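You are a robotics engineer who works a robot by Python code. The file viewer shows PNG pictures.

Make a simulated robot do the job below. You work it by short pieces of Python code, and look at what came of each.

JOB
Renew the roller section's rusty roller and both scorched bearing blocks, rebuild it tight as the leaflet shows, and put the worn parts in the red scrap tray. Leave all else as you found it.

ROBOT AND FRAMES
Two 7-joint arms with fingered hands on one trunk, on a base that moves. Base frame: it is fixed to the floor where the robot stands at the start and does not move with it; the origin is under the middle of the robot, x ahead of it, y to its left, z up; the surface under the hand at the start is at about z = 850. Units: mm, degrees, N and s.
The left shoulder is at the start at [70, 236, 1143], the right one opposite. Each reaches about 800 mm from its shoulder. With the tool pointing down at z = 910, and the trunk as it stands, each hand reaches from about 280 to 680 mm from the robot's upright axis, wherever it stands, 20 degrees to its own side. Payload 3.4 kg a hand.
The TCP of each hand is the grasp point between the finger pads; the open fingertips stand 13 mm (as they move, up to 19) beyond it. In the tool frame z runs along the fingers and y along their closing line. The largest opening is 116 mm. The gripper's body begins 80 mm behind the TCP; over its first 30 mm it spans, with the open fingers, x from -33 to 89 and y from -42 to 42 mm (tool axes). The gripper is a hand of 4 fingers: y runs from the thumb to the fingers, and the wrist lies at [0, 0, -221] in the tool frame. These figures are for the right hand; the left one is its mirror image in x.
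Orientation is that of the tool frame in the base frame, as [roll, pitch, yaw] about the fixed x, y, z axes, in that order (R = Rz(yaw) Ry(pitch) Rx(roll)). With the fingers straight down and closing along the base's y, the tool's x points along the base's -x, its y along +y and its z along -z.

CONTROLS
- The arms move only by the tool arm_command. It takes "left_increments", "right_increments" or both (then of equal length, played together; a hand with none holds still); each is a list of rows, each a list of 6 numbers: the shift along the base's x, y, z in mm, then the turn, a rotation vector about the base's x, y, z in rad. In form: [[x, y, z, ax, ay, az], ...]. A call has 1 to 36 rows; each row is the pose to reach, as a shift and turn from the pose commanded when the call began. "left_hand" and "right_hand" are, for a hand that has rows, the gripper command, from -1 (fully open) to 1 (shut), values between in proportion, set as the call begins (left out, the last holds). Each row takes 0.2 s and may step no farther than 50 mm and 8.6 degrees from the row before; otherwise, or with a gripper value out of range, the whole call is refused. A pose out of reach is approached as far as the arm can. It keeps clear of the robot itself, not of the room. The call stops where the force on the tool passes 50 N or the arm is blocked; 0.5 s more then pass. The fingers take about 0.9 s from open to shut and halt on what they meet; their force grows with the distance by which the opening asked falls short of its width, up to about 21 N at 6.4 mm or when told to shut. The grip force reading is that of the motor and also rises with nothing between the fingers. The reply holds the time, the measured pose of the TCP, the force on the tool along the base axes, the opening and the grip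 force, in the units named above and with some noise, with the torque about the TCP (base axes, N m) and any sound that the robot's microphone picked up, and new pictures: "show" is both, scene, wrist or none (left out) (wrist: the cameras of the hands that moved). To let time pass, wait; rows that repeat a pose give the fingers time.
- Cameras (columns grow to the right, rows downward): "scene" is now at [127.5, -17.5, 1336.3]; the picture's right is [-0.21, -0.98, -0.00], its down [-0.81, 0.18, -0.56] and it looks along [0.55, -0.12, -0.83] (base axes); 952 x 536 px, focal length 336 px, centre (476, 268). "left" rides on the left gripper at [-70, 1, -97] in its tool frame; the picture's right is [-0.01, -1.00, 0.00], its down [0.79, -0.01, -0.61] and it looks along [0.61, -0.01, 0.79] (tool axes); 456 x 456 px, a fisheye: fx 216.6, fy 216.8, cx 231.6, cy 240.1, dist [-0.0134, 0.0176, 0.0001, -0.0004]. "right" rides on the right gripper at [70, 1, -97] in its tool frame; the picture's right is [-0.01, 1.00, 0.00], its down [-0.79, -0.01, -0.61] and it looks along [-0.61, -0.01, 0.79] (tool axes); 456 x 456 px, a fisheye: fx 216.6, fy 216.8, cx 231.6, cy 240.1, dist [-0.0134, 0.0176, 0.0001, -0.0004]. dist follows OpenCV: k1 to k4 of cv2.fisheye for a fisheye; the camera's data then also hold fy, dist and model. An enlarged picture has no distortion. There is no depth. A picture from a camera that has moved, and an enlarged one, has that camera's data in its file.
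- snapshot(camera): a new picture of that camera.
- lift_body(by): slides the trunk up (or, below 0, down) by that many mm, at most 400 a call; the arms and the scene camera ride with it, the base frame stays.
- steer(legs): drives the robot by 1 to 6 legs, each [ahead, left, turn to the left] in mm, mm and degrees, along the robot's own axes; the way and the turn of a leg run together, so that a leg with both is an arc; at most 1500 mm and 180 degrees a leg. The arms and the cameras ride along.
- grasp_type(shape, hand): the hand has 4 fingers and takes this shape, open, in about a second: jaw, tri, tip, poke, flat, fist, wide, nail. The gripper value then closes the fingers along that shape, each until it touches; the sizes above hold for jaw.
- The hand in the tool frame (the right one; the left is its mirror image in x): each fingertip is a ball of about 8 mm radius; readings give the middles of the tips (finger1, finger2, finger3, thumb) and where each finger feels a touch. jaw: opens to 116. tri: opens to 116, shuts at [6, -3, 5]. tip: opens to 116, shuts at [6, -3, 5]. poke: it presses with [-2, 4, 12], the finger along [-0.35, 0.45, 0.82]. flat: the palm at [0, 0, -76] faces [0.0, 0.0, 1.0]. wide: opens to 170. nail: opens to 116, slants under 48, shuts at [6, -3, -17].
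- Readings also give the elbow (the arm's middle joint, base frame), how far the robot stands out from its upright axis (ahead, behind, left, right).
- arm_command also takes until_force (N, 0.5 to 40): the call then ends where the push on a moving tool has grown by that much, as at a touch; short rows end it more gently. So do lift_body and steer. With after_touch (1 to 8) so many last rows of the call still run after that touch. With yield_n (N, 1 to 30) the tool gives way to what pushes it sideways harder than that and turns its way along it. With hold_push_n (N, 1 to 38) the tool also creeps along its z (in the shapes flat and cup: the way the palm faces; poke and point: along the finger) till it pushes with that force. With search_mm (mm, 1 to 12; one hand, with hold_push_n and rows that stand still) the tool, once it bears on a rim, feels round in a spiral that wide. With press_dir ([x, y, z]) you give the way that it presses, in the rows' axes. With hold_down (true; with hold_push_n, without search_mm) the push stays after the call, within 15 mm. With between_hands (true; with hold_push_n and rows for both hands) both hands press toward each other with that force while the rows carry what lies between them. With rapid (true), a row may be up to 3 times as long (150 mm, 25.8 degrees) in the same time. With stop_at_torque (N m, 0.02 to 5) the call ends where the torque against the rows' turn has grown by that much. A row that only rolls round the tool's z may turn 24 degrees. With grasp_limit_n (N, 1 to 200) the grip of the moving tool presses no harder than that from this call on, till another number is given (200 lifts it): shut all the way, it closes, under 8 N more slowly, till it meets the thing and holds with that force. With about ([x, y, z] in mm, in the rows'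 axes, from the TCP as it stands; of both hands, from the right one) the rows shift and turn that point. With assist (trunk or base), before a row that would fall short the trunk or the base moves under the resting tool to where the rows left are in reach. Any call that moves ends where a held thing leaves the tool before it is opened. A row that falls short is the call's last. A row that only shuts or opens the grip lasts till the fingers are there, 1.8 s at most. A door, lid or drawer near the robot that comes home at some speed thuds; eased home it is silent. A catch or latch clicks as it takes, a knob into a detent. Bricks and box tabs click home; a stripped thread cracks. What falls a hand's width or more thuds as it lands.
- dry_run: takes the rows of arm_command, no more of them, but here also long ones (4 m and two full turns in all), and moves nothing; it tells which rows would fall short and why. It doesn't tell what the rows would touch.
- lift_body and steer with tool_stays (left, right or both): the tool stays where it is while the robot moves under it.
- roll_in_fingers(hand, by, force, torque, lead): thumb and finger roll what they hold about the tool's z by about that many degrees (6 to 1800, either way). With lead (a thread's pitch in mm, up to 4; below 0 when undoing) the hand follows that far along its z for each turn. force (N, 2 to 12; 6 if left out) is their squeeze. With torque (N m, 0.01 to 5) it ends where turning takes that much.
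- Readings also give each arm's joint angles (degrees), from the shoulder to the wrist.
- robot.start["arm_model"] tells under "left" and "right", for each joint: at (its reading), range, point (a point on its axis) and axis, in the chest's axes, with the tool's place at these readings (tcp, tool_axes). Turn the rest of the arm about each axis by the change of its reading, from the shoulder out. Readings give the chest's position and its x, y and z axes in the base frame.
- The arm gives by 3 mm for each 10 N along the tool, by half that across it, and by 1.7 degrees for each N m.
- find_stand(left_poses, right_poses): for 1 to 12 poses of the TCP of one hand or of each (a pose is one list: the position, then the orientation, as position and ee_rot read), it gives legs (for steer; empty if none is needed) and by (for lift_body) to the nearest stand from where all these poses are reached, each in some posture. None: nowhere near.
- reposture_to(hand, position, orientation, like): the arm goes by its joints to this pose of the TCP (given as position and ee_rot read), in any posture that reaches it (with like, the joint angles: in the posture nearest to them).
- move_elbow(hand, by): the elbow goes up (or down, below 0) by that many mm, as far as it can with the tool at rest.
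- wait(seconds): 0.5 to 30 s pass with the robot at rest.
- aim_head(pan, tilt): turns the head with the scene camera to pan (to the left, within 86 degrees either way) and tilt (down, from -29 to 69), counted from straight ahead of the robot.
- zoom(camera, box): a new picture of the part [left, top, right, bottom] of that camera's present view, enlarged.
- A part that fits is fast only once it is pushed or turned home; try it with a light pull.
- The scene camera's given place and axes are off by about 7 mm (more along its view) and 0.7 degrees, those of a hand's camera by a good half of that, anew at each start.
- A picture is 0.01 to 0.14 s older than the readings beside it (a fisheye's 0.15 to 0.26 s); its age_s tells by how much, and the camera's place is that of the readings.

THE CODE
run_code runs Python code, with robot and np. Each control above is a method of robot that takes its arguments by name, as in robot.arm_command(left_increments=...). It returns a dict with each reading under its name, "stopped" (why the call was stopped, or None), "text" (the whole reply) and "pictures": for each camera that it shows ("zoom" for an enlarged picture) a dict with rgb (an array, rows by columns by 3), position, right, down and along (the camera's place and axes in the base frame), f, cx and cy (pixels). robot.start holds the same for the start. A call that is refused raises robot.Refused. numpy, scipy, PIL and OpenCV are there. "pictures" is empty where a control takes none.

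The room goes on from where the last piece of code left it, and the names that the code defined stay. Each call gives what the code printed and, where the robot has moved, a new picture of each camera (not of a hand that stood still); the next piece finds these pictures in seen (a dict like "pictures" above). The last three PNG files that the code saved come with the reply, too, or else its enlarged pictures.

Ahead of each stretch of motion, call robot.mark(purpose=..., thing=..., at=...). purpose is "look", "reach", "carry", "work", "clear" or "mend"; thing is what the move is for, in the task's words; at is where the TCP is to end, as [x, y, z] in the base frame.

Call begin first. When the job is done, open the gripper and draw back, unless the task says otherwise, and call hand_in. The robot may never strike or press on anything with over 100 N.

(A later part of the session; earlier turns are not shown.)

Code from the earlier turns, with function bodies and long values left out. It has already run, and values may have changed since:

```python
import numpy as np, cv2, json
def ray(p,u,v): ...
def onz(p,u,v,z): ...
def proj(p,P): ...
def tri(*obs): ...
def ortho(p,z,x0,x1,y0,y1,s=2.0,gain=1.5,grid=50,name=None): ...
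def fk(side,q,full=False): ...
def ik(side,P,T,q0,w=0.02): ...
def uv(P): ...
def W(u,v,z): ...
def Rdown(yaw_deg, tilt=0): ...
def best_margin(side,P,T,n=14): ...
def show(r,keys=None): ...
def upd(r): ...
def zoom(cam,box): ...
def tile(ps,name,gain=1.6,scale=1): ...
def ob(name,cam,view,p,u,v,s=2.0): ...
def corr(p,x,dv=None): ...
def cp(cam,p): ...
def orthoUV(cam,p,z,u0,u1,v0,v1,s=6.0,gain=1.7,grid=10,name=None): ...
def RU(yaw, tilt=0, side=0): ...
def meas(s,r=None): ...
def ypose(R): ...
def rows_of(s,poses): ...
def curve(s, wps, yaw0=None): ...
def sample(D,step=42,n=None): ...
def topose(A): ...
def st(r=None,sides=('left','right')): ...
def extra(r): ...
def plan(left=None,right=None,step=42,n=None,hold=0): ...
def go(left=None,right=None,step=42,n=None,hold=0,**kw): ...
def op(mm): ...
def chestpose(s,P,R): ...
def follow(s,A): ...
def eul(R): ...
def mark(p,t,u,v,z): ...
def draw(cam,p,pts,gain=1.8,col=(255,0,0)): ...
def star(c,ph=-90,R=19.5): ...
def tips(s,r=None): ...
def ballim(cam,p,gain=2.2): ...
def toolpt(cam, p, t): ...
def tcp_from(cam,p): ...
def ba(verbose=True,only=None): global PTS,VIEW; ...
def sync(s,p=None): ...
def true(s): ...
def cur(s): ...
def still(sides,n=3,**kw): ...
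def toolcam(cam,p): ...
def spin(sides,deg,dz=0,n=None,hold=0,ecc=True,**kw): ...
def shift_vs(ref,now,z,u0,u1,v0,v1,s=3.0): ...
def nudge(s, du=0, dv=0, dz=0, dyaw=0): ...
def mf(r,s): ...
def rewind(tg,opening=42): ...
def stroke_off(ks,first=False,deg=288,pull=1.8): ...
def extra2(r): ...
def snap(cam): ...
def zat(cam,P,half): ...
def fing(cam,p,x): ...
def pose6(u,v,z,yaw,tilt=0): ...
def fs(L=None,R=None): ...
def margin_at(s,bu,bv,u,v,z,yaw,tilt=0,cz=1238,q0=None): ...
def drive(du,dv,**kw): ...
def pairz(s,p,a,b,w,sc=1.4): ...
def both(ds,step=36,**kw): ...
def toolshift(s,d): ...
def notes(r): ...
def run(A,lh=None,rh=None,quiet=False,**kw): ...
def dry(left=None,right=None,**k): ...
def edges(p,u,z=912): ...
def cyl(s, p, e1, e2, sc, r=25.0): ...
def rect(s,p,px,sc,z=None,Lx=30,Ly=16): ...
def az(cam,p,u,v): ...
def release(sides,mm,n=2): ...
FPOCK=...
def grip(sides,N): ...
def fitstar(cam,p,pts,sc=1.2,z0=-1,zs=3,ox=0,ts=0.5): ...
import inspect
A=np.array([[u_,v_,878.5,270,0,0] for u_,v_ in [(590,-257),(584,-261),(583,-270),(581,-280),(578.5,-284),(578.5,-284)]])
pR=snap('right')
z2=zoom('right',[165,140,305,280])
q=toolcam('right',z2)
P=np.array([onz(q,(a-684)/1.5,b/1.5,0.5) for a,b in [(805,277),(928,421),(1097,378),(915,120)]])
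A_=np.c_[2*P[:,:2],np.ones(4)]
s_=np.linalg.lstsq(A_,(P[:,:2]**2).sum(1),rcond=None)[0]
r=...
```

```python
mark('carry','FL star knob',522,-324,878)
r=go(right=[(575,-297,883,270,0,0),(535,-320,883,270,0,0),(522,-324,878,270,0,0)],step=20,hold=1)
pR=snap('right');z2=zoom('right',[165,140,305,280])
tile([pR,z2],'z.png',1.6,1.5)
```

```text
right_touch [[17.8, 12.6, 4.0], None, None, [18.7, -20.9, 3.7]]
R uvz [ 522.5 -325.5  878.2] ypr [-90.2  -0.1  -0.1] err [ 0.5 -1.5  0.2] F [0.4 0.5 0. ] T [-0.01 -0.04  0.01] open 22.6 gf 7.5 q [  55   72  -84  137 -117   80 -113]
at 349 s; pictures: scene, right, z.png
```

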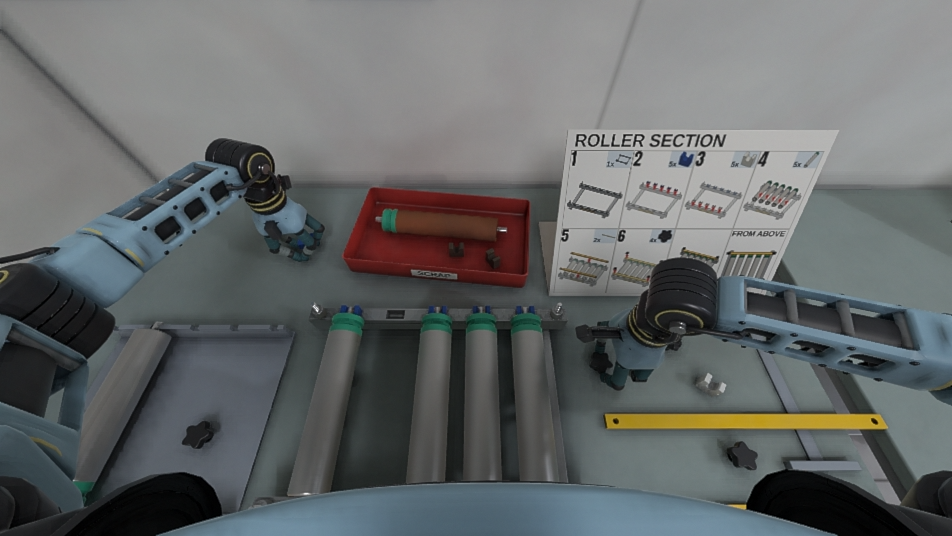

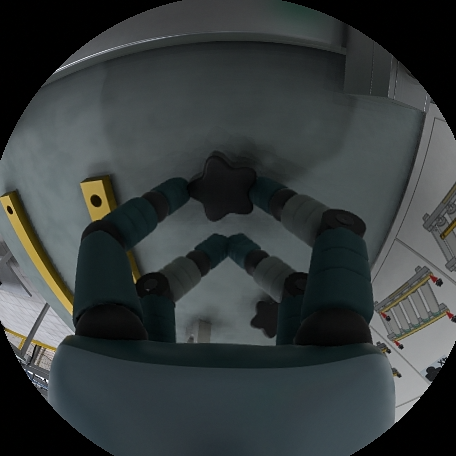

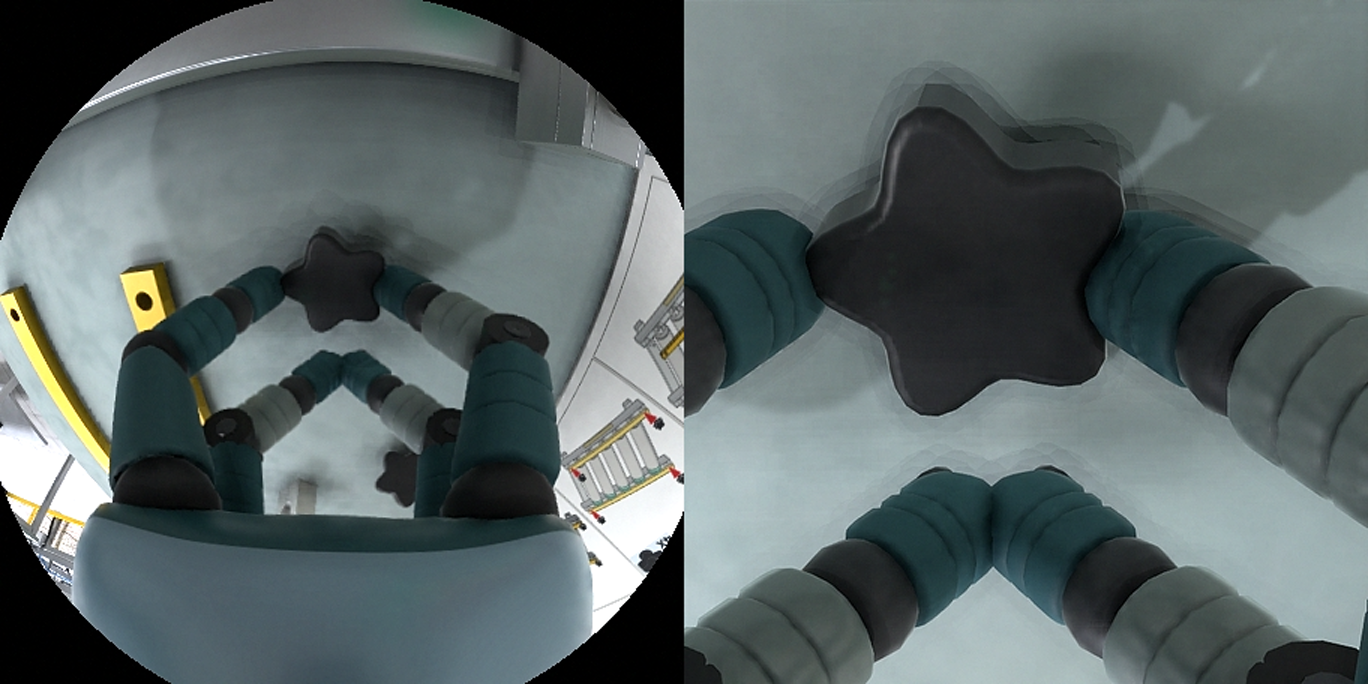

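```python
c=cur('right')
r=run({'right':np.array([c+[0,0,-2,0,0,0]]*2)},quiet=True)
r=release(['right'],52,3)
print(r['right_fingertips']);st(r)
KPARK={'FL':(522.5-3,-325.5+19.5)}
for (u_,v_,z_) in [(610,-80,1020),(610,-80,1060),(610,-80,1100),(640,-40,1040),(640,-40,1080)]:
    print(u_,v_,z_)
    dry(left=[(760,262,930,5,0,0),(700,130,z_,-40,0,-40),(u_,v_,z_,-90,0,-90)],right=[(522,-324,930,270,0,0),(560,-260,z_+50,270,0,0),(u_,v_-25,z_+75,270,0,0)])
```

```text
right open 52.0 gf 0.1 touch None
[[18.6, 34.2, 3.6], [-17.9, 32.8, 4.8], [-19.2, -33.1, 5.4], [20.1, -34.7, 4.1]]
L uvz [763.6 264.9 864.9] ypr [6.8 0.3 0. ] err [ 1.3 -1.3 -0.1] F [0.1 0.7 0. ] T [-0.01 -0.01 -0.01] open 16.8 gf 14.5 q [  61   49  -70   68 -106   81  -66]
R uvz [ 522.4 -324.9  874.4] ypr [-90.2  -0.1  -0.1] err [ 0.4 -0.9 -1.6] F [ 0.4  0.7 -0.2] T [-0.01 -0.03  0.01] open 52.0 gf 0.1 q [  55   72  -84  137 -118   80 -113]
610 -80 1020
19 rows: ['every row is in reach']
610 -80 1060
19 rows: ['every row is in reach']
610 -80 1100
20 rows: ['every row is in reach']
640 -40 1040
19 rows: ['every row is in reach']
640 -40 1080
19 rows: ['every row is in reach']
at 351 s; pictures: scene, right
```

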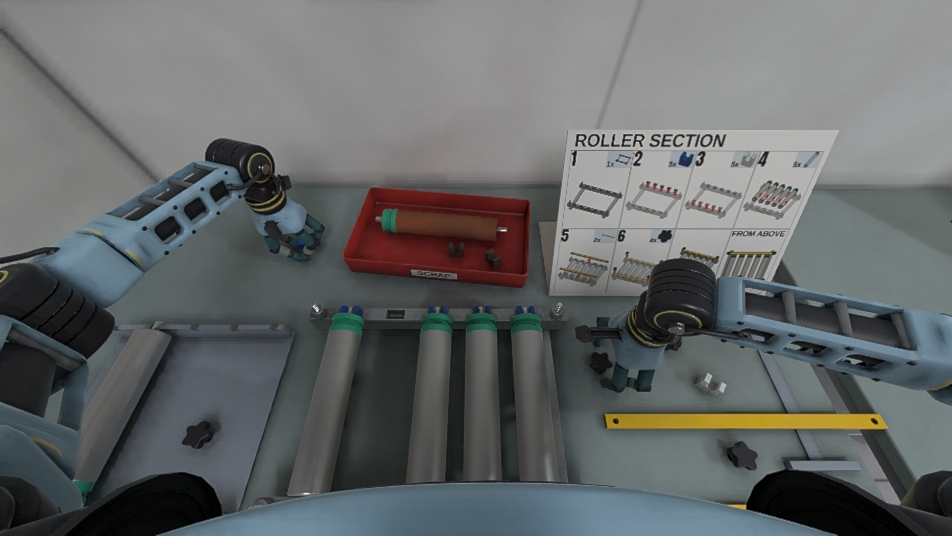

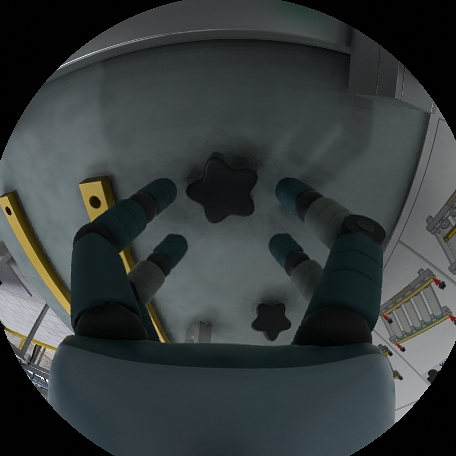

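```python
Lw=[(761,264,925,5,0,0),(705,140,1040,-40,0,-40),(630,-50,1060,-90,0,-90)]
Rw=[(522,-324,930,270,0,0),(565,-250,1100,270,0,0),(630,-76,1130,270,0,0)]
if dry(left=Lw,right=Rw):
    mark('carry','blue bearing block',630,-50,1060)
    r=go(left=Lw,right=Rw,hold=1)
    print(r['left_fingertips'])
    hb1=zoom('right',[175,150,295,270]);hb1L=zoom('left',[165,120,305,260])
    tile([hb1,hb1L],'z.png',1.6,1.5)
```

```text
19 rows: ['every row is in reach']
   left_touch [[-19.1, 13.6, 3.0], None, None, [-18.9, -16.0, 3.9]]
L uvz [ 630.6  -49.9 1060.4] ypr [-90.1  -0.1 -90. ] err [0.6 0.1 0.4] F [-0.4 -0.1  0.2] T [-0.01 -0.    0.  ] open 16.7 gf 14.2 q [  17   47  -31  109  -46   56 -172]
R uvz [ 628.9  -77.2 1130.6] ypr [-90.1   0.    0.3] err [-1.1 -1.2  0.6] F [0.5 0.2 0.7] T [-0.01 -0.    0.01] open 52.0 gf 0.1 q [102  13 -82  92 -78 100 -99]
[[-19.2, 19.5, 4.4], [18.2, 5.3, 2.9], [19.5, -3.5, 3.4], [-19.2, -21.6, 4.5]]
at 356 s; pictures: scene, right, left, z.png
```

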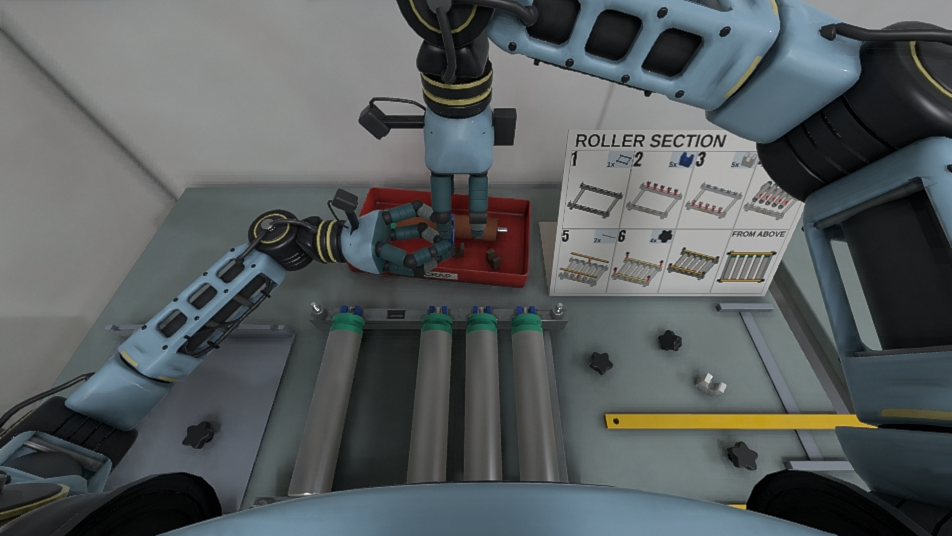

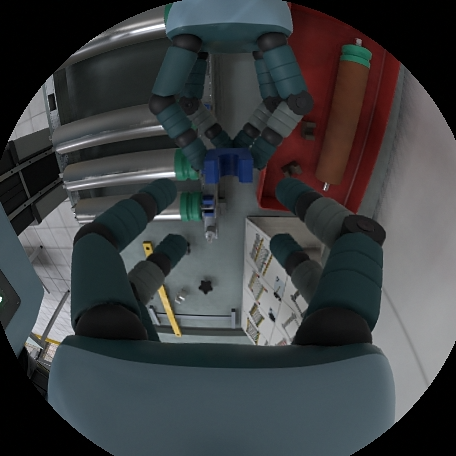

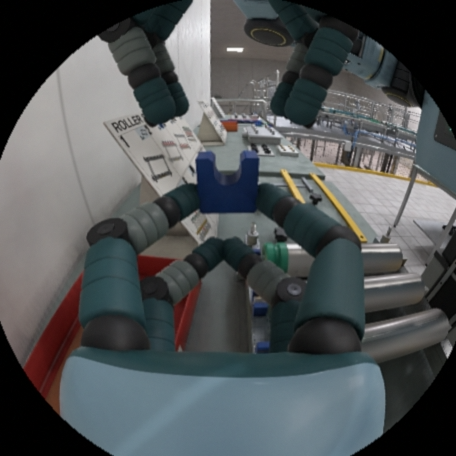

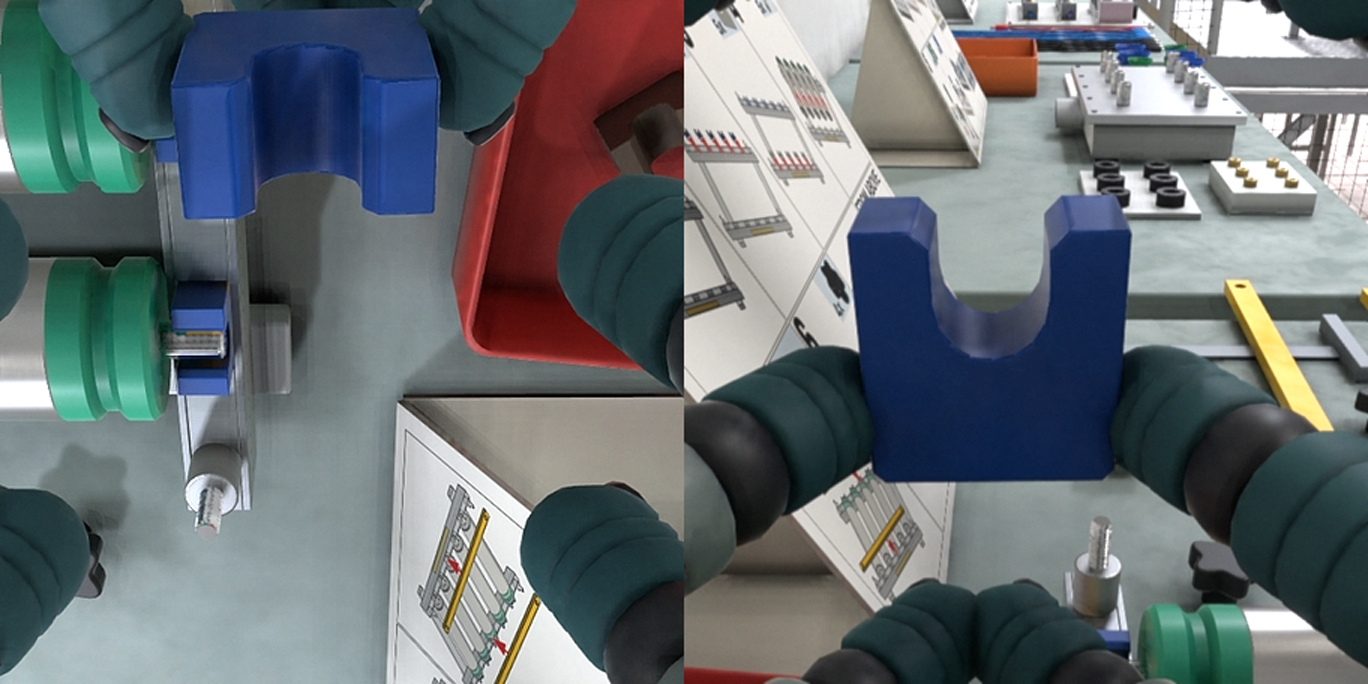

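```python
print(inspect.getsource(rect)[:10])
cB,aB=rect('right',hb1,[(172,87),(440,80),(433,212),(186,218)],1.5)
q=toolcam('right',hb1)
# tilt check from the bottom edge
for px in [(193,15),(419,9)]:
    print(onz(q,px[0]/1.5,px[1]/1.5,cB[2]+28.5).round(1))
for px in [(172,87),(440,80),(433,212),(186,218)]:
    print(onz(q,px[0]/1.5,px[1]/1.5,cB[2]).round(1))
q=toolcam('left',hb1L)
for px in [(849,233),(1131,231),(1113,472),(874,472)]:
    print('L',onz(q,(px[0]-684)/1.5,px[1]/1.5,-2).round(1))
print(FPOCK)
```

```text
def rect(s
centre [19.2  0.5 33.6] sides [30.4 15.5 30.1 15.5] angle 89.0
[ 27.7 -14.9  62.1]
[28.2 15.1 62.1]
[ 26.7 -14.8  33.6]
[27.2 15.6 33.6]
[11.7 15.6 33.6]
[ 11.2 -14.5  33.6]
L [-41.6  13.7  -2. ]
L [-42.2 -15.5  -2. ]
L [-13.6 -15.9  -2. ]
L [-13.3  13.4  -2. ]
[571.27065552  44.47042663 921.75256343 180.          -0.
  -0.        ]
at 356 s; pictures: none, as the robot has not moved
```

```python
zl=zoom('left',[120,60,340,220]);tile([zl],'z.png',1.5,1.8);print(zl['rgb'].shape)
q=toolcam('left',seen['left'])
for px in [(157,125),(302,127),(228,155)]:
    print(onz(q,px[0],px[1],8).round(1))
```

```text
(456, 456, 3)
[-58.1  34.2   8. ]
[-57.5 -37.    8. ]
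[-40.7  -0.9   8. ]
at 356 s; pictures: z.png
```

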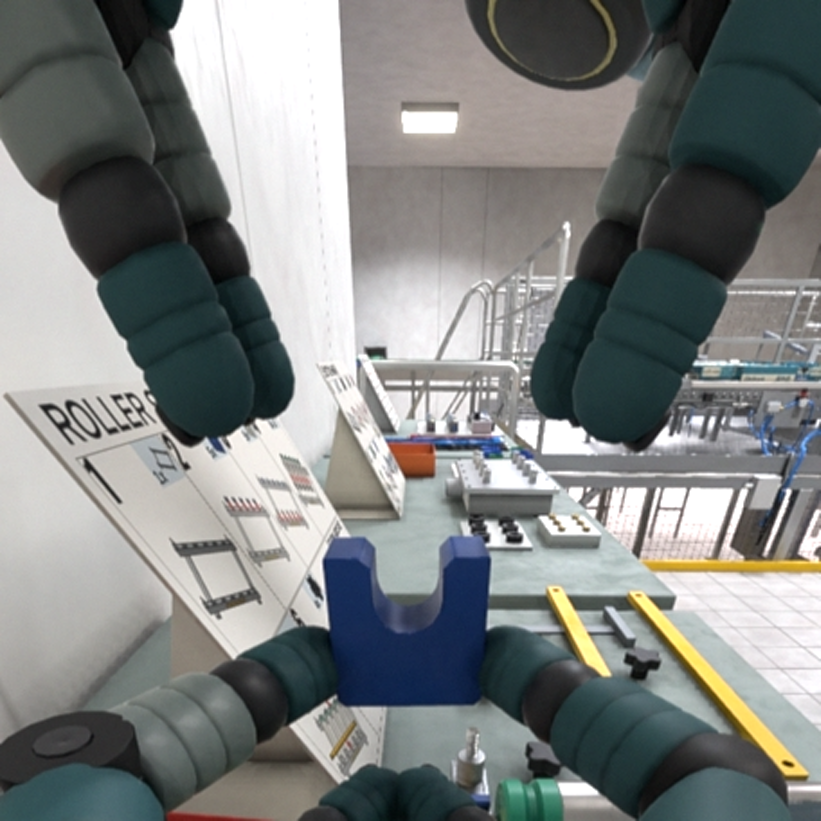

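```python
c=cur('right');d=toolshift('right',[0.2,0.3,29.3])
mark('reach','blue bearing block',*(c[:3]+d))
A=np.array([c+np.r_[d*f,0,0,0] for f in [0.4,0.8,1,1]])
r=run({'right':A},rh=op(38))
zl=zoom('left',[165,110,305,250]);zr=zoom('right',[175,140,295,260])
tile([zr,zl],'z.png',1.6,1.5);print(r['right_fingertips'])
```

```text
R uvz [ 629.4  -78.1 1100.5] ypr [-90.1   0.    0.2] err [-0.9 -2.3 -0.2] F [ 1.1 -0.4  0.6] T [ 0.01  0.01 -0.03] open 37.9 gf 0.0 q [100  14 -84  94 -80  98 -98]
[[19.3, 26.4, 4.1], [-18.6, 26.1, 4.1], [-18.8, -27.0, 4.1], [19.0, -26.7, 5.8]]
at 357 s; pictures: scene, right, left, z.png
```

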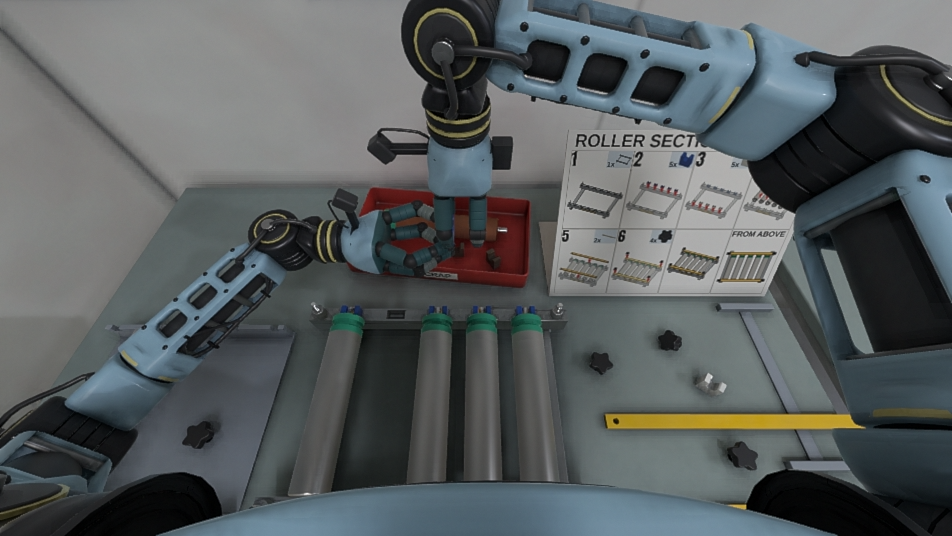

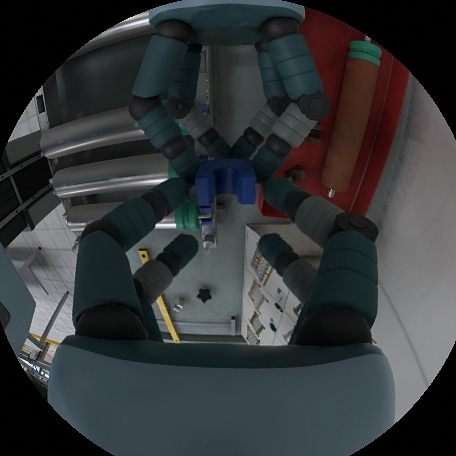

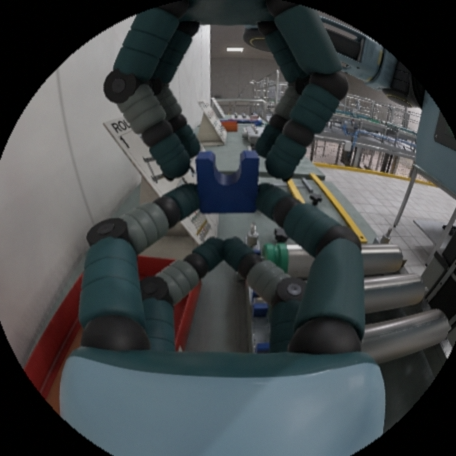

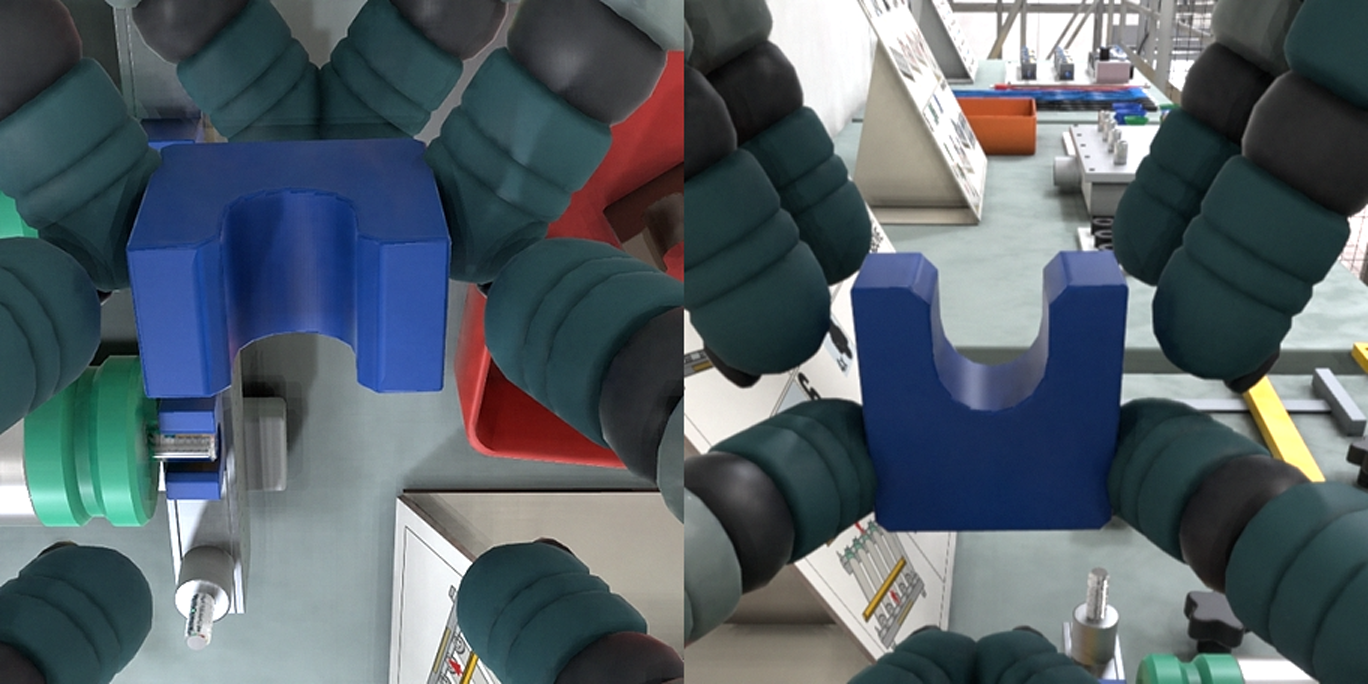

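```python
cB,aB=rect('right',zr,[(127,249),(450,238),(443,390),(147,397)],1.5)
cB0,_=rect('right',zr,[(127,249),(450,238),(443,390),(147,397)],1.5,z=1)
```

```text
centre [19.2 -0.8  3.2] sides [30.2 15.8 30.2 15.5] angle 88.7
centre [20.2 -0.7  1. ] sides [29.5 15.4 29.5 15.2] angle 88.7
at 357 s; pictures: none, as the robot has not moved
```

```python
c=cur('right');d=toolshift('right',[0.5,-0.7,1.9])
A=np.array([c+np.r_[d,0,0,0]]*2)
r=run({'right':A},quiet=True)
r=grip(['right'],14)
if r['right_grasp_force']<10: r=still(['right'],4,quiet=True);print(r['right_grasp_force'],r['right_fingertips'],r.get('right_touch'))
st(r);print(r['left_touch'])
zl=zoom('left',[165,110,305,250]);zr=zoom('right',[175,140,295,260])
tile([zr,zl],'z.png',1.6,1.5)
```

```text
right gf 13.9 tips [[19.2, 20.6, 4.2], [-18.7, 3.6, 5.3], [-19.4, -5.5, 4.5], [19.2, -21.2, 3.5]] touch [[18.6, 15.9, 5.5], None, None, [20.0, -16.1, 5.1]]
L uvz [ 630.6  -49.8 1060.2] ypr [-90.1   0.  -90. ] err [0.6 0.2 0.2] F [-0.1  0.1 -2.7] T [-0.02 -0.01 -0.01] open 16.7 gf 13.7 q [  17   47  -31  109  -46   56 -172]
R uvz [ 629.1  -76.  1099.9] ypr [-90.1   0.    0.3] err [-0.5 -0.7  1.1] F [-0.1 -0.7  2. ] T [ 0.07 -0.   -0.02] open 16.9 gf 13.9 q [100  14 -84  94 -80  97 -98]
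[[-19.4, 14.8, 3.8], None, None, [-19.4, -16.7, 5.3]]
at 361 s; pictures: scene, right, z.png
```

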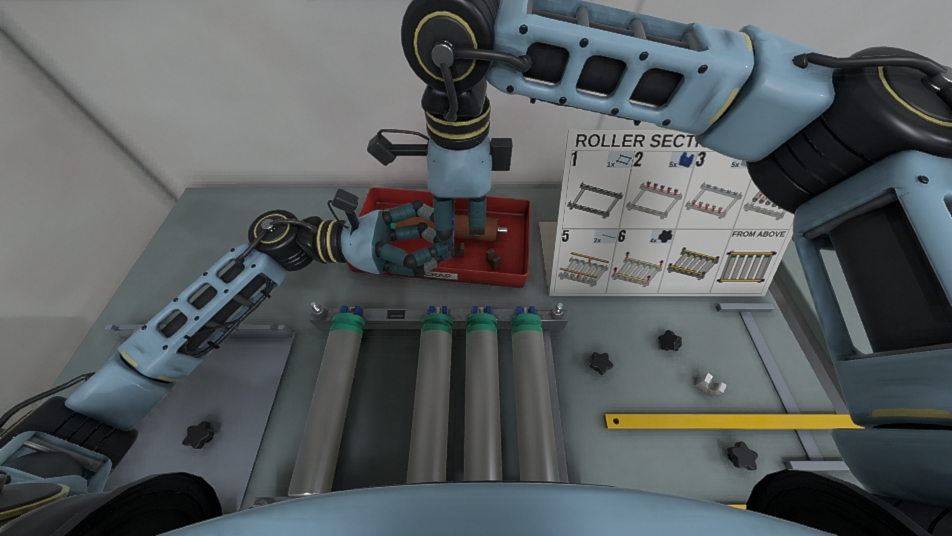

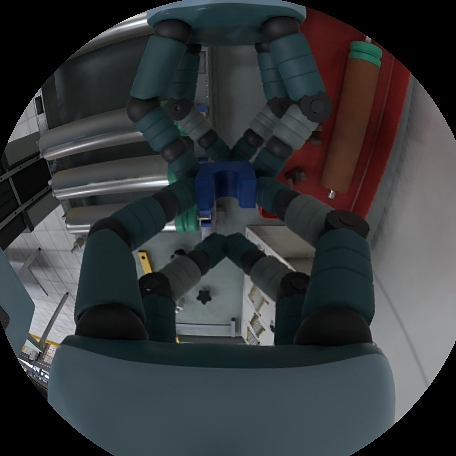

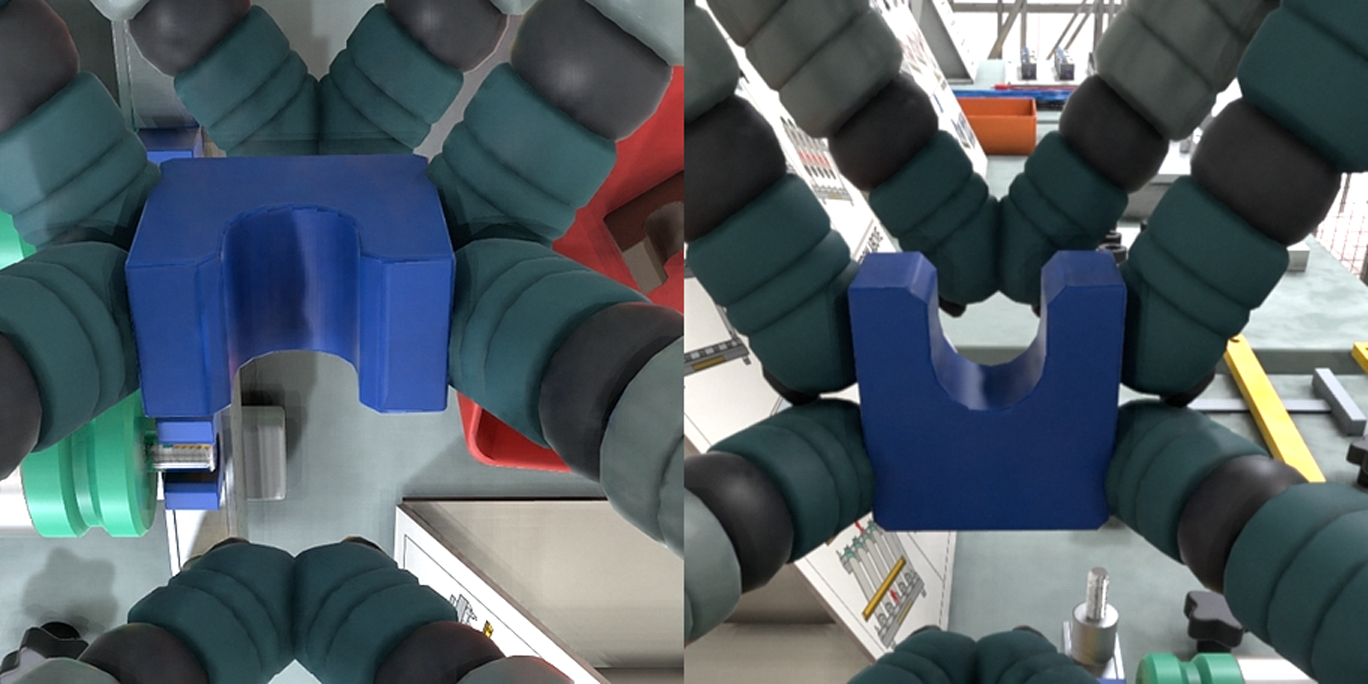

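```python
c=cur('left');mark('clear','blue bearing block',630,-50,1057)
r=run({'left':np.array([c+[0,0,z_,0,0,0] for z_ in (0,-1,-2,-3)])},lh=op(50),quiet=True)
if abs(r['left_opening']-50)>5: r=still(['left'],2,quiet=True)
st(r);print(r.get('left_touch'),r.get('right_touch'))
zr=zoom('right',[175,140,295,260]);zl=zoom('left',[165,110,305,250]);tile([zr,zl],'z.png',1.6,1.5)
Lw=[(630,10,1057,-90,0,-90),(640,200,1075,-30,0,-45),(648,400,1050,90,0,-5),(648,495,1000,180,0,0)]
Rw=[(610,-30,1060,240,0,0),(573,44.5,965,180,0,0)]
A=plan(Lw,None);nL=len(A['left']);B=plan(None,Rw)['right'];print(nL,len(B))
dry(left=Lw);dry(right=Rw)
```

```text
L uvz [ 629.7  -49.5 1056.2] ypr [-90.2   0.  -89.9] err [-0.3  0.5 -0.8] F [-0.5 -0.  -0.4] T [0.02 0.01 0.01] open 50.1 gf 0.2 q [  14   43  -27  109  -50   58 -170]
R uvz [ 629.7  -76.7 1097.3] ypr [-90.1   0.    0.2] err [ 0.1 -1.4 -1.5] F [-1.  -0.1  0.5] T [-0.04  0.02  0.  ] open 17.0 gf 14.3 q [100  14 -84  94 -80  97 -98]
None [[18.9, 15.0, 3.9], None, None, [18.8, -15.4, 4.4]]
39 12
Traceback (most recent call last):
  File "code123", line 9, in <module>
    dry(left=Lw);dry(right=Rw)
    ~~~^^^^^^^^^
  File "code60", line 30, in dry
    r=robot.dry_run(**{s+'_increments':rows_of(s,topose(a)) for s,a in A.items()});t=r['text'].split('\n')
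Refused: the rows must be a list of 1 to 36 entries
at 363 s; pictures: scene, left, z.png
```

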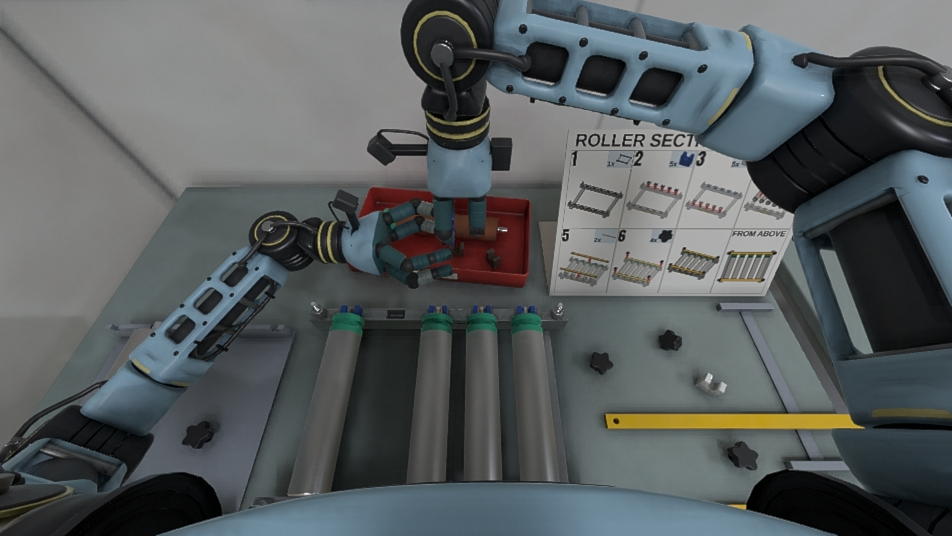

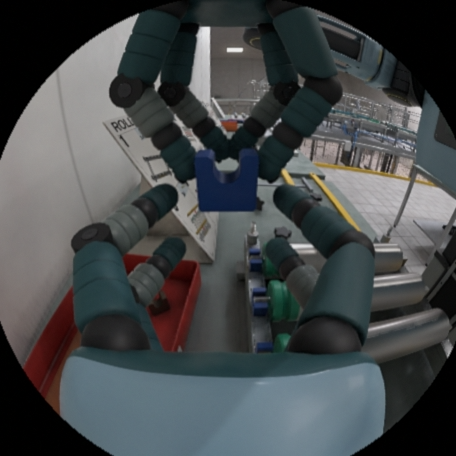

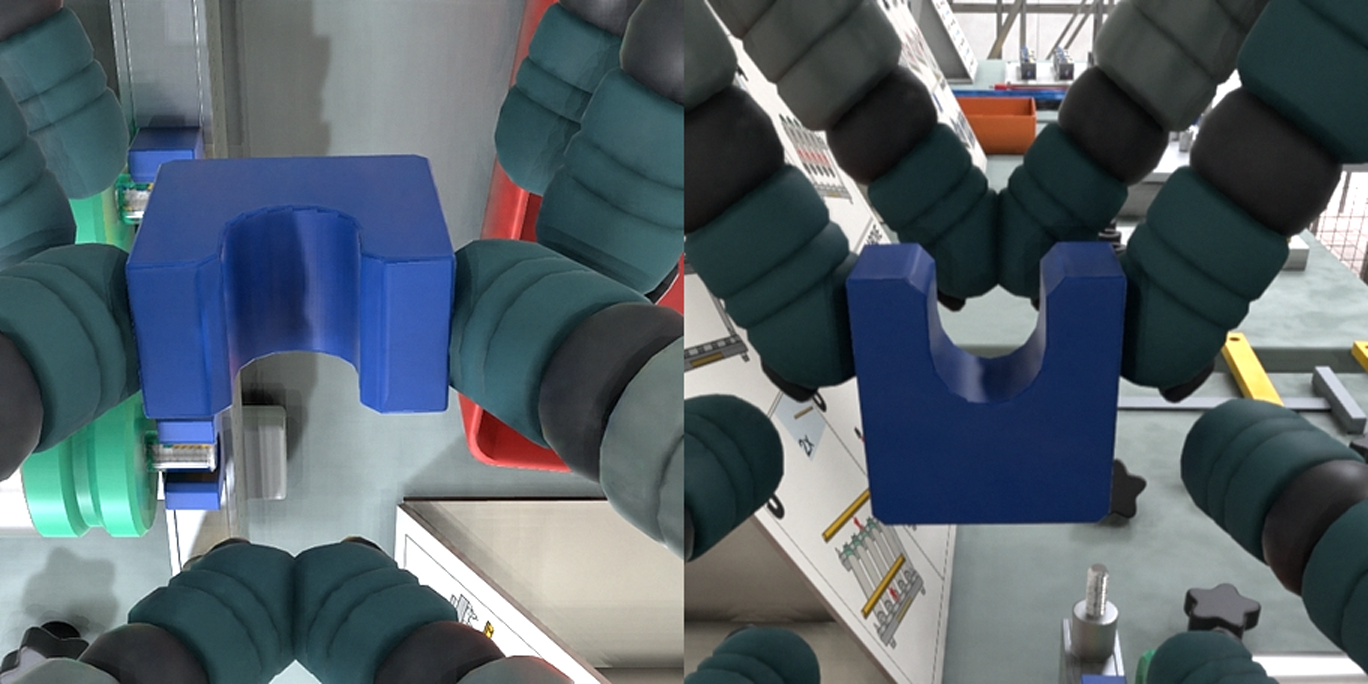

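```python
cB,aB=rect('right',zr,[(126,265),(455,256),(447,410),(146,415)],1.5)
q=toolcam('right',zr)
for px in [(163,160),(426,155)]: print(onz(q,px[0]/1.5,px[1]/1.5,cB[2]+28.5).round(1))
for px in [(126,265),(455,256)]: print(onz(q,px[0]/1.5,px[1]/1.5,cB[2]).round(1))
zrB=zr
def dryA(A):
    r=robot.dry_run(**{s+'_increments':rows_of(s,topose(a)) for s,a in A.items()});t=r['text'].split('\n')
    print(len(list(A.values())[0]),'rows:',[l for l in t if 'fingertips at' not in l]);return t[0].startswith('every row is in reach')
Lw=[(630,20,1057,-90,0,-90),(640,230,1075,-45,0,-50),(648,440,1040,45,0,0)]
Rw=[(610,-30,1060,240,0,0),(574,43,962,181,0,0)]
AL=plan(Lw,None)['left'];AR=plan(None,Rw)['right'];k=len(AL)-len(AR)-1;print(len(AL),len(AR))
AR=np.vstack([[cur('right')]*k,AR,AR[-1:]])
print(np.c_[AL[:,[0,1,2,3,5]],AR[:,:4]].round())
ok=dryA({'left':AL,'right':AR})
```

```text
centre [18.6 -0.5  0.3] sides [30.1 15.9 30.1 15.6] angle 89.1
[ 27.1 -15.5  28.8]
[27.4 13.9 28.8]
[ 26.2 -15.7   0.3]
[26.8 14.4  0.3]
24 12
[[ 6.300e+02 -2.600e+01  1.057e+03 -9.000e+01 -9.000e+01  6.300e+02
  -7.500e+01  1.099e+03  2.700e+02]
 [ 6.300e+02  1.500e+01  1.057e+03 -9.000e+01 -9.000e+01  6.300e+02
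  -7.500e+01  1.099e+03  2.700e+02]
 [ 6.300e+02  5.600e+01  1.058e+03 -8.800e+01 -8.800e+01  6.300e+02
  -7.500e+01  1.099e+03  2.700e+02]
 [ 6.320e+02  9.400e+01  1.061e+03 -8.300e+01 -8.300e+01  6.300e+02
  -7.500e+01  1.099e+03  2.700e+02]
 [ 6.330e+02  1.220e+02  1.064e+03 -7.800e+01 -7.800e+01  6.300e+02
  -7.500e+01  1.099e+03  2.700e+02]
 [ 6.350e+02  1.450e+02  1.067e+03 -7.200e+01 -7.300e+01  6.300e+02
  -7.500e+01  1.099e+03  2.700e+02]
 [ 6.360e+02  1.650e+02  1.070e+03 -6.600e+01 -6.700e+01  6.300e+02
  -7.500e+01  1.099e+03  2.700e+02]
 [ 6.370e+02  1.840e+02  1.072e+03 -6.000e+01 -6.200e+01  6.300e+02
  -7.500e+01  1.099e+03  2.700e+02]
 [ 6.390e+02  2.020e+02  1.074e+03 -5.400e+01 -5.700e+01  6.300e+02
  -7.500e+01  1.099e+03  2.700e+02]
 [ 6.400e+02  2.220e+02  1.075e+03 -4.800e+01 -5.200e+01  6.300e+02
  -7.500e+01  1.099e+03  2.700e+02]
 [ 6.410e+02  2.430e+02  1.075e+03 -4.100e+01 -4.700e+01  6.300e+02
  -7.500e+01  1.099e+03  2.700e+02]
 [ 6.410e+02  2.630e+02  1.075e+03 -3.500e+01 -4.300e+01  6.260e+02
  -6.800e+01  1.093e+03  2.650e+02]
 [ 6.420e+02  2.840e+02  1.074e+03 -2.800e+01 -3.800e+01  6.210e+02
  -5.500e+01  1.083e+03  2.570e+02]
 [ 6.430e+02  3.030e+02  1.073e+03 -2.100e+01 -3.400e+01  6.160e+02
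  -4.300e+01  1.072e+03  2.490e+02]
 [ 6.440e+02  3.220e+02  1.071e+03 -1.500e+01 -3.000e+01  6.110e+02
  -3.100e+01  1.061e+03  2.410e+02]
 [ 6.450e+02  3.400e+02  1.069e+03 -8.000e+00 -2.600e+01  6.050e+02
  -2.000e+01  1.049e+03  2.330e+02]
 [ 6.450e+02  3.570e+02  1.067e+03 -1.000e+00 -2.200e+01  6.000e+02
  -9.000e+00  1.037e+03  2.250e+02]
 [ 6.460e+02  3.730e+02  1.064e+03  6.000e+00 -1.800e+01  5.950e+02
   1.000e+00  1.024e+03  2.170e+02]
 [ 6.460e+02  3.880e+02  1.060e+03  1.300e+01 -1.400e+01  5.900e+02
   1.100e+01  1.011e+03  2.090e+02]
 [ 6.470e+02  4.020e+02  1.057e+03  2.000e+01 -1.100e+01  5.850e+02
   2.100e+01  9.970e+02  2.000e+02]
 [ 6.470e+02  4.150e+02  1.052e+03  2.700e+01 -7.000e+00  5.810e+02
   3.100e+01  9.830e+02  1.920e+02]
 [ 6.480e+02  4.260e+02  1.048e+03  3.500e+01 -4.000e+00  5.760e+02
   4.000e+01  9.680e+02  1.840e+02]
 [ 6.480e+02  4.360e+02  1.042e+03  4.200e+01 -1.000e+00  5.740e+02
   4.300e+01  9.620e+02  1.810e+02]
 [ 6.480e+02  4.400e+02  1.040e+03  4.500e+01  0.000e+00  5.740e+02
   4.300e+01  9.620e+02  1.810e+02]]
24 rows: ['every row is in reach']
at 363 s; pictures: scene
```

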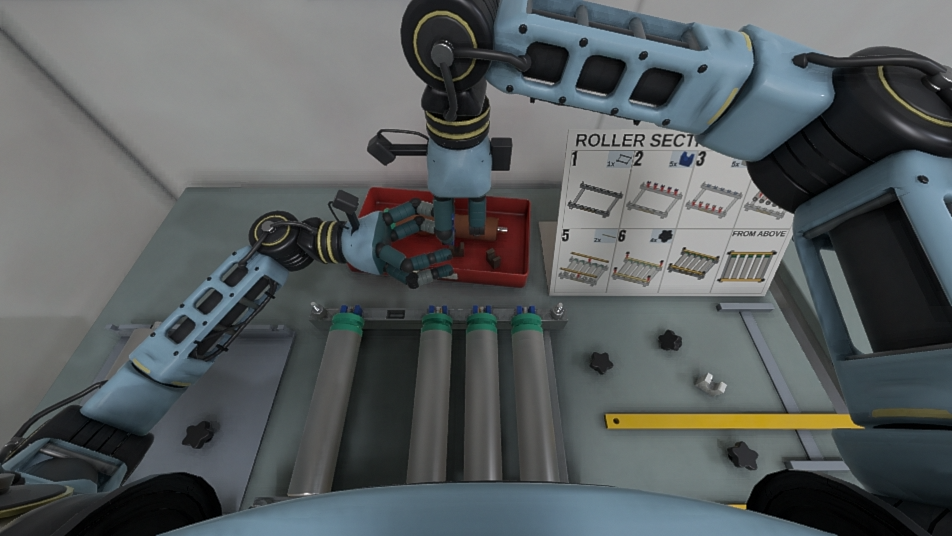

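```python
np.set_printoptions(suppress=True)
Rw=[(610,-30,1060,240,0,0),(574,43.5,960,179,0,0)]
AR=plan(None,Rw)['right'];k=len(AL)-len(AR)-2
AR=np.vstack([[cur('right')]*k,AR,AR[-1:],AR[-1:]])
if dryA({'left':AL,'right':AR}):
    mark('carry','blue bearing block',574,43.5,960)
    r=run({'left':AL,'right':AR},lh=op(80))
    zr=zoom('right',[185,110,285,210]);zs=zat('scene',W(593,43.5,915),22)
    tile([zr],'z.png',1.8,2);tile([zs],'zs.png',1.6,1)
```

```text
24 rows: ['every row is in reach']
   right_touch [[18.9, 14.9, 3.8], None, None, [18.6, -14.9, 3.5]]
L uvz [ 647.3  440.5 1040.1] ypr [45.1  0.1 -0.2] err [-0.7  0.5  0.1] F [-0.3 -0.7  0.5] T [-0.02  0.    0.01] open 80.5 gf 0.1 q [  43   79  -29   83 -100  104  -46]
R uvz [575.4  43.4 959.2] ypr [179.    0.    0.2] err [ 1.4 -0.1 -0.8] F [0.5 0.4 0. ] T [-0.01 -0.    0.01] open 16.9 gf 14.2 q [ 91 -10 -99  82 -88  81   3]
at 368 s; pictures: scene, right, left, z.png, zs.png
```

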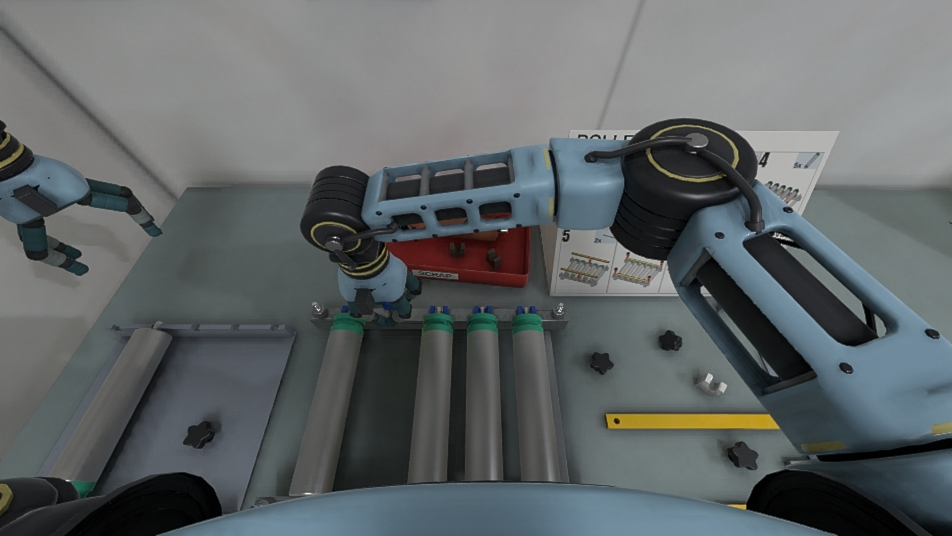

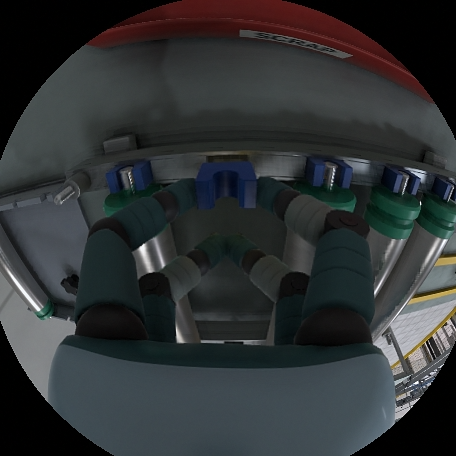

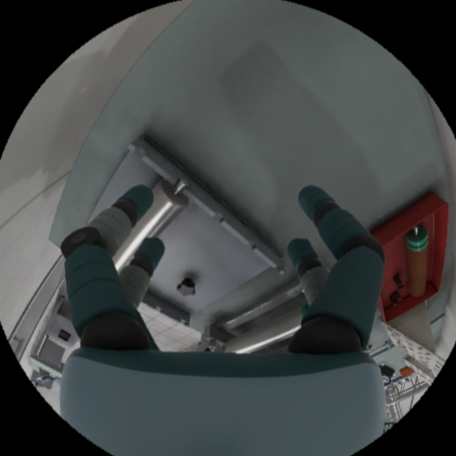

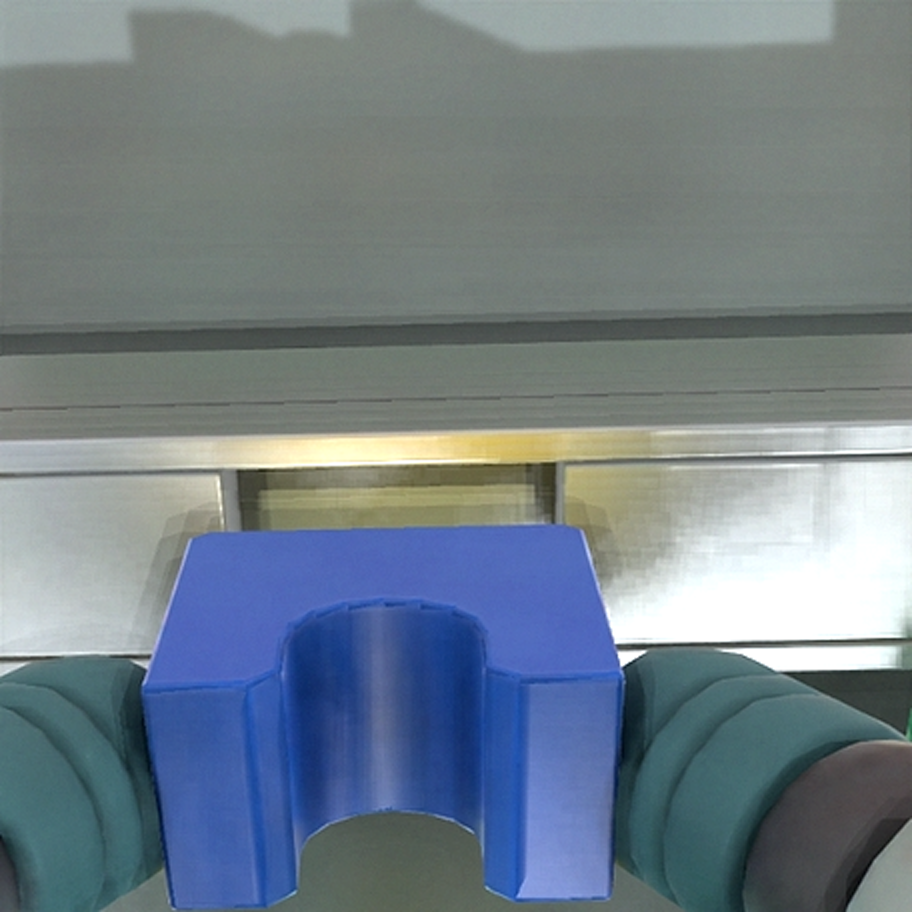

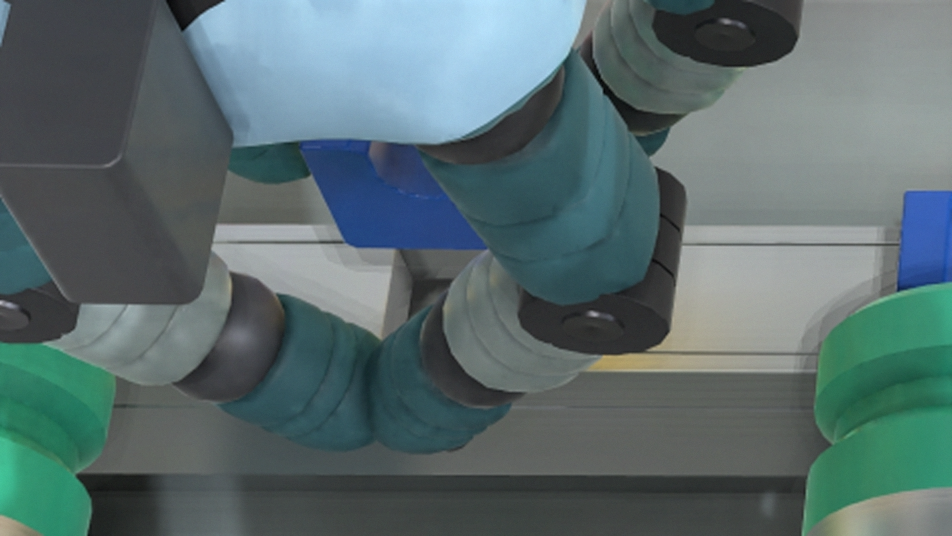

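```python
def tp(cam,p,pts,z,sc=2,ox=0):
    q=toolcam(cam,p);return np.array([onz(q,(a-ox)/sc,b/sc,z) for a,b in pts])
P=tp('right',zr,[(221,471),(564,463),(0,474),(912,455),(0,657),(912,639)],53.8);print(P.round(1))
B=tp('right',zr,[(193,534),(582,525)],28.8);print(B.round(1))
print('pocket centre',(P[2:,0].mean()).round(1),P[:2,1].mean().round(1),'rail angle',np.degrees(np.arctan2(P[3,1]-P[2,1],P[3,0]-P[2,0])).round(1))
print('block foot centre',(B[:,0].mean()-8).round(1),B[:,1].mean().round(1),np.degrees(np.arctan2(B[1,1]-B[0,1],B[1,0]-B[0,0])).round(1))
```

```text
[[ 25.  -16.2  53.8]
 [ 25.5  14.6  53.8]
 [ 24.9 -36.1  53.8]
 [ 25.9  45.6  53.8]
 [  8.1 -38.9  53.8]
 [  9.2  48.5  53.8]]
[[ 27.  -15.6  28.8]
 [ 27.4  14.2  28.8]]
pocket centre 17.0 -0.8 rail angle 89.4
block foot centre 19.2 -0.7 89.2
at 368 s; pictures: none, as the robot has not moved
```

```python
c=cur('right');d=toolshift('right',[-2.2,-0.1,20.5])
mark('carry','blue bearing block',*(c[:3]+d-[0,0,15]))
r=run({'right':np.array([c+np.r_[d[:2]*f1,d[2]*f,0.2,0,0] for f1,f in [(1,0.5),(1,0.9),(1,1),(1,1)]])})
zr=zoom('right',[185,120,285,220]);tile([zr],'z.png',1.8,2)
```

```text
right_touch [[18.7, 14.3, 4.1], None, None, [18.8, -14.2, 4.6]]
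R uvz [573.6  42.9 938.8] ypr [179.    0.    0.2] err [ 1.8 -0.7 -0.7] F [0.4 1.1 0.2] T [-0.01  0.03  0.  ] open 16.9 gf 14.0 q [  89  -10 -101   82  -90   79    3]
at 370 s; pictures: scene, right, z.png
```

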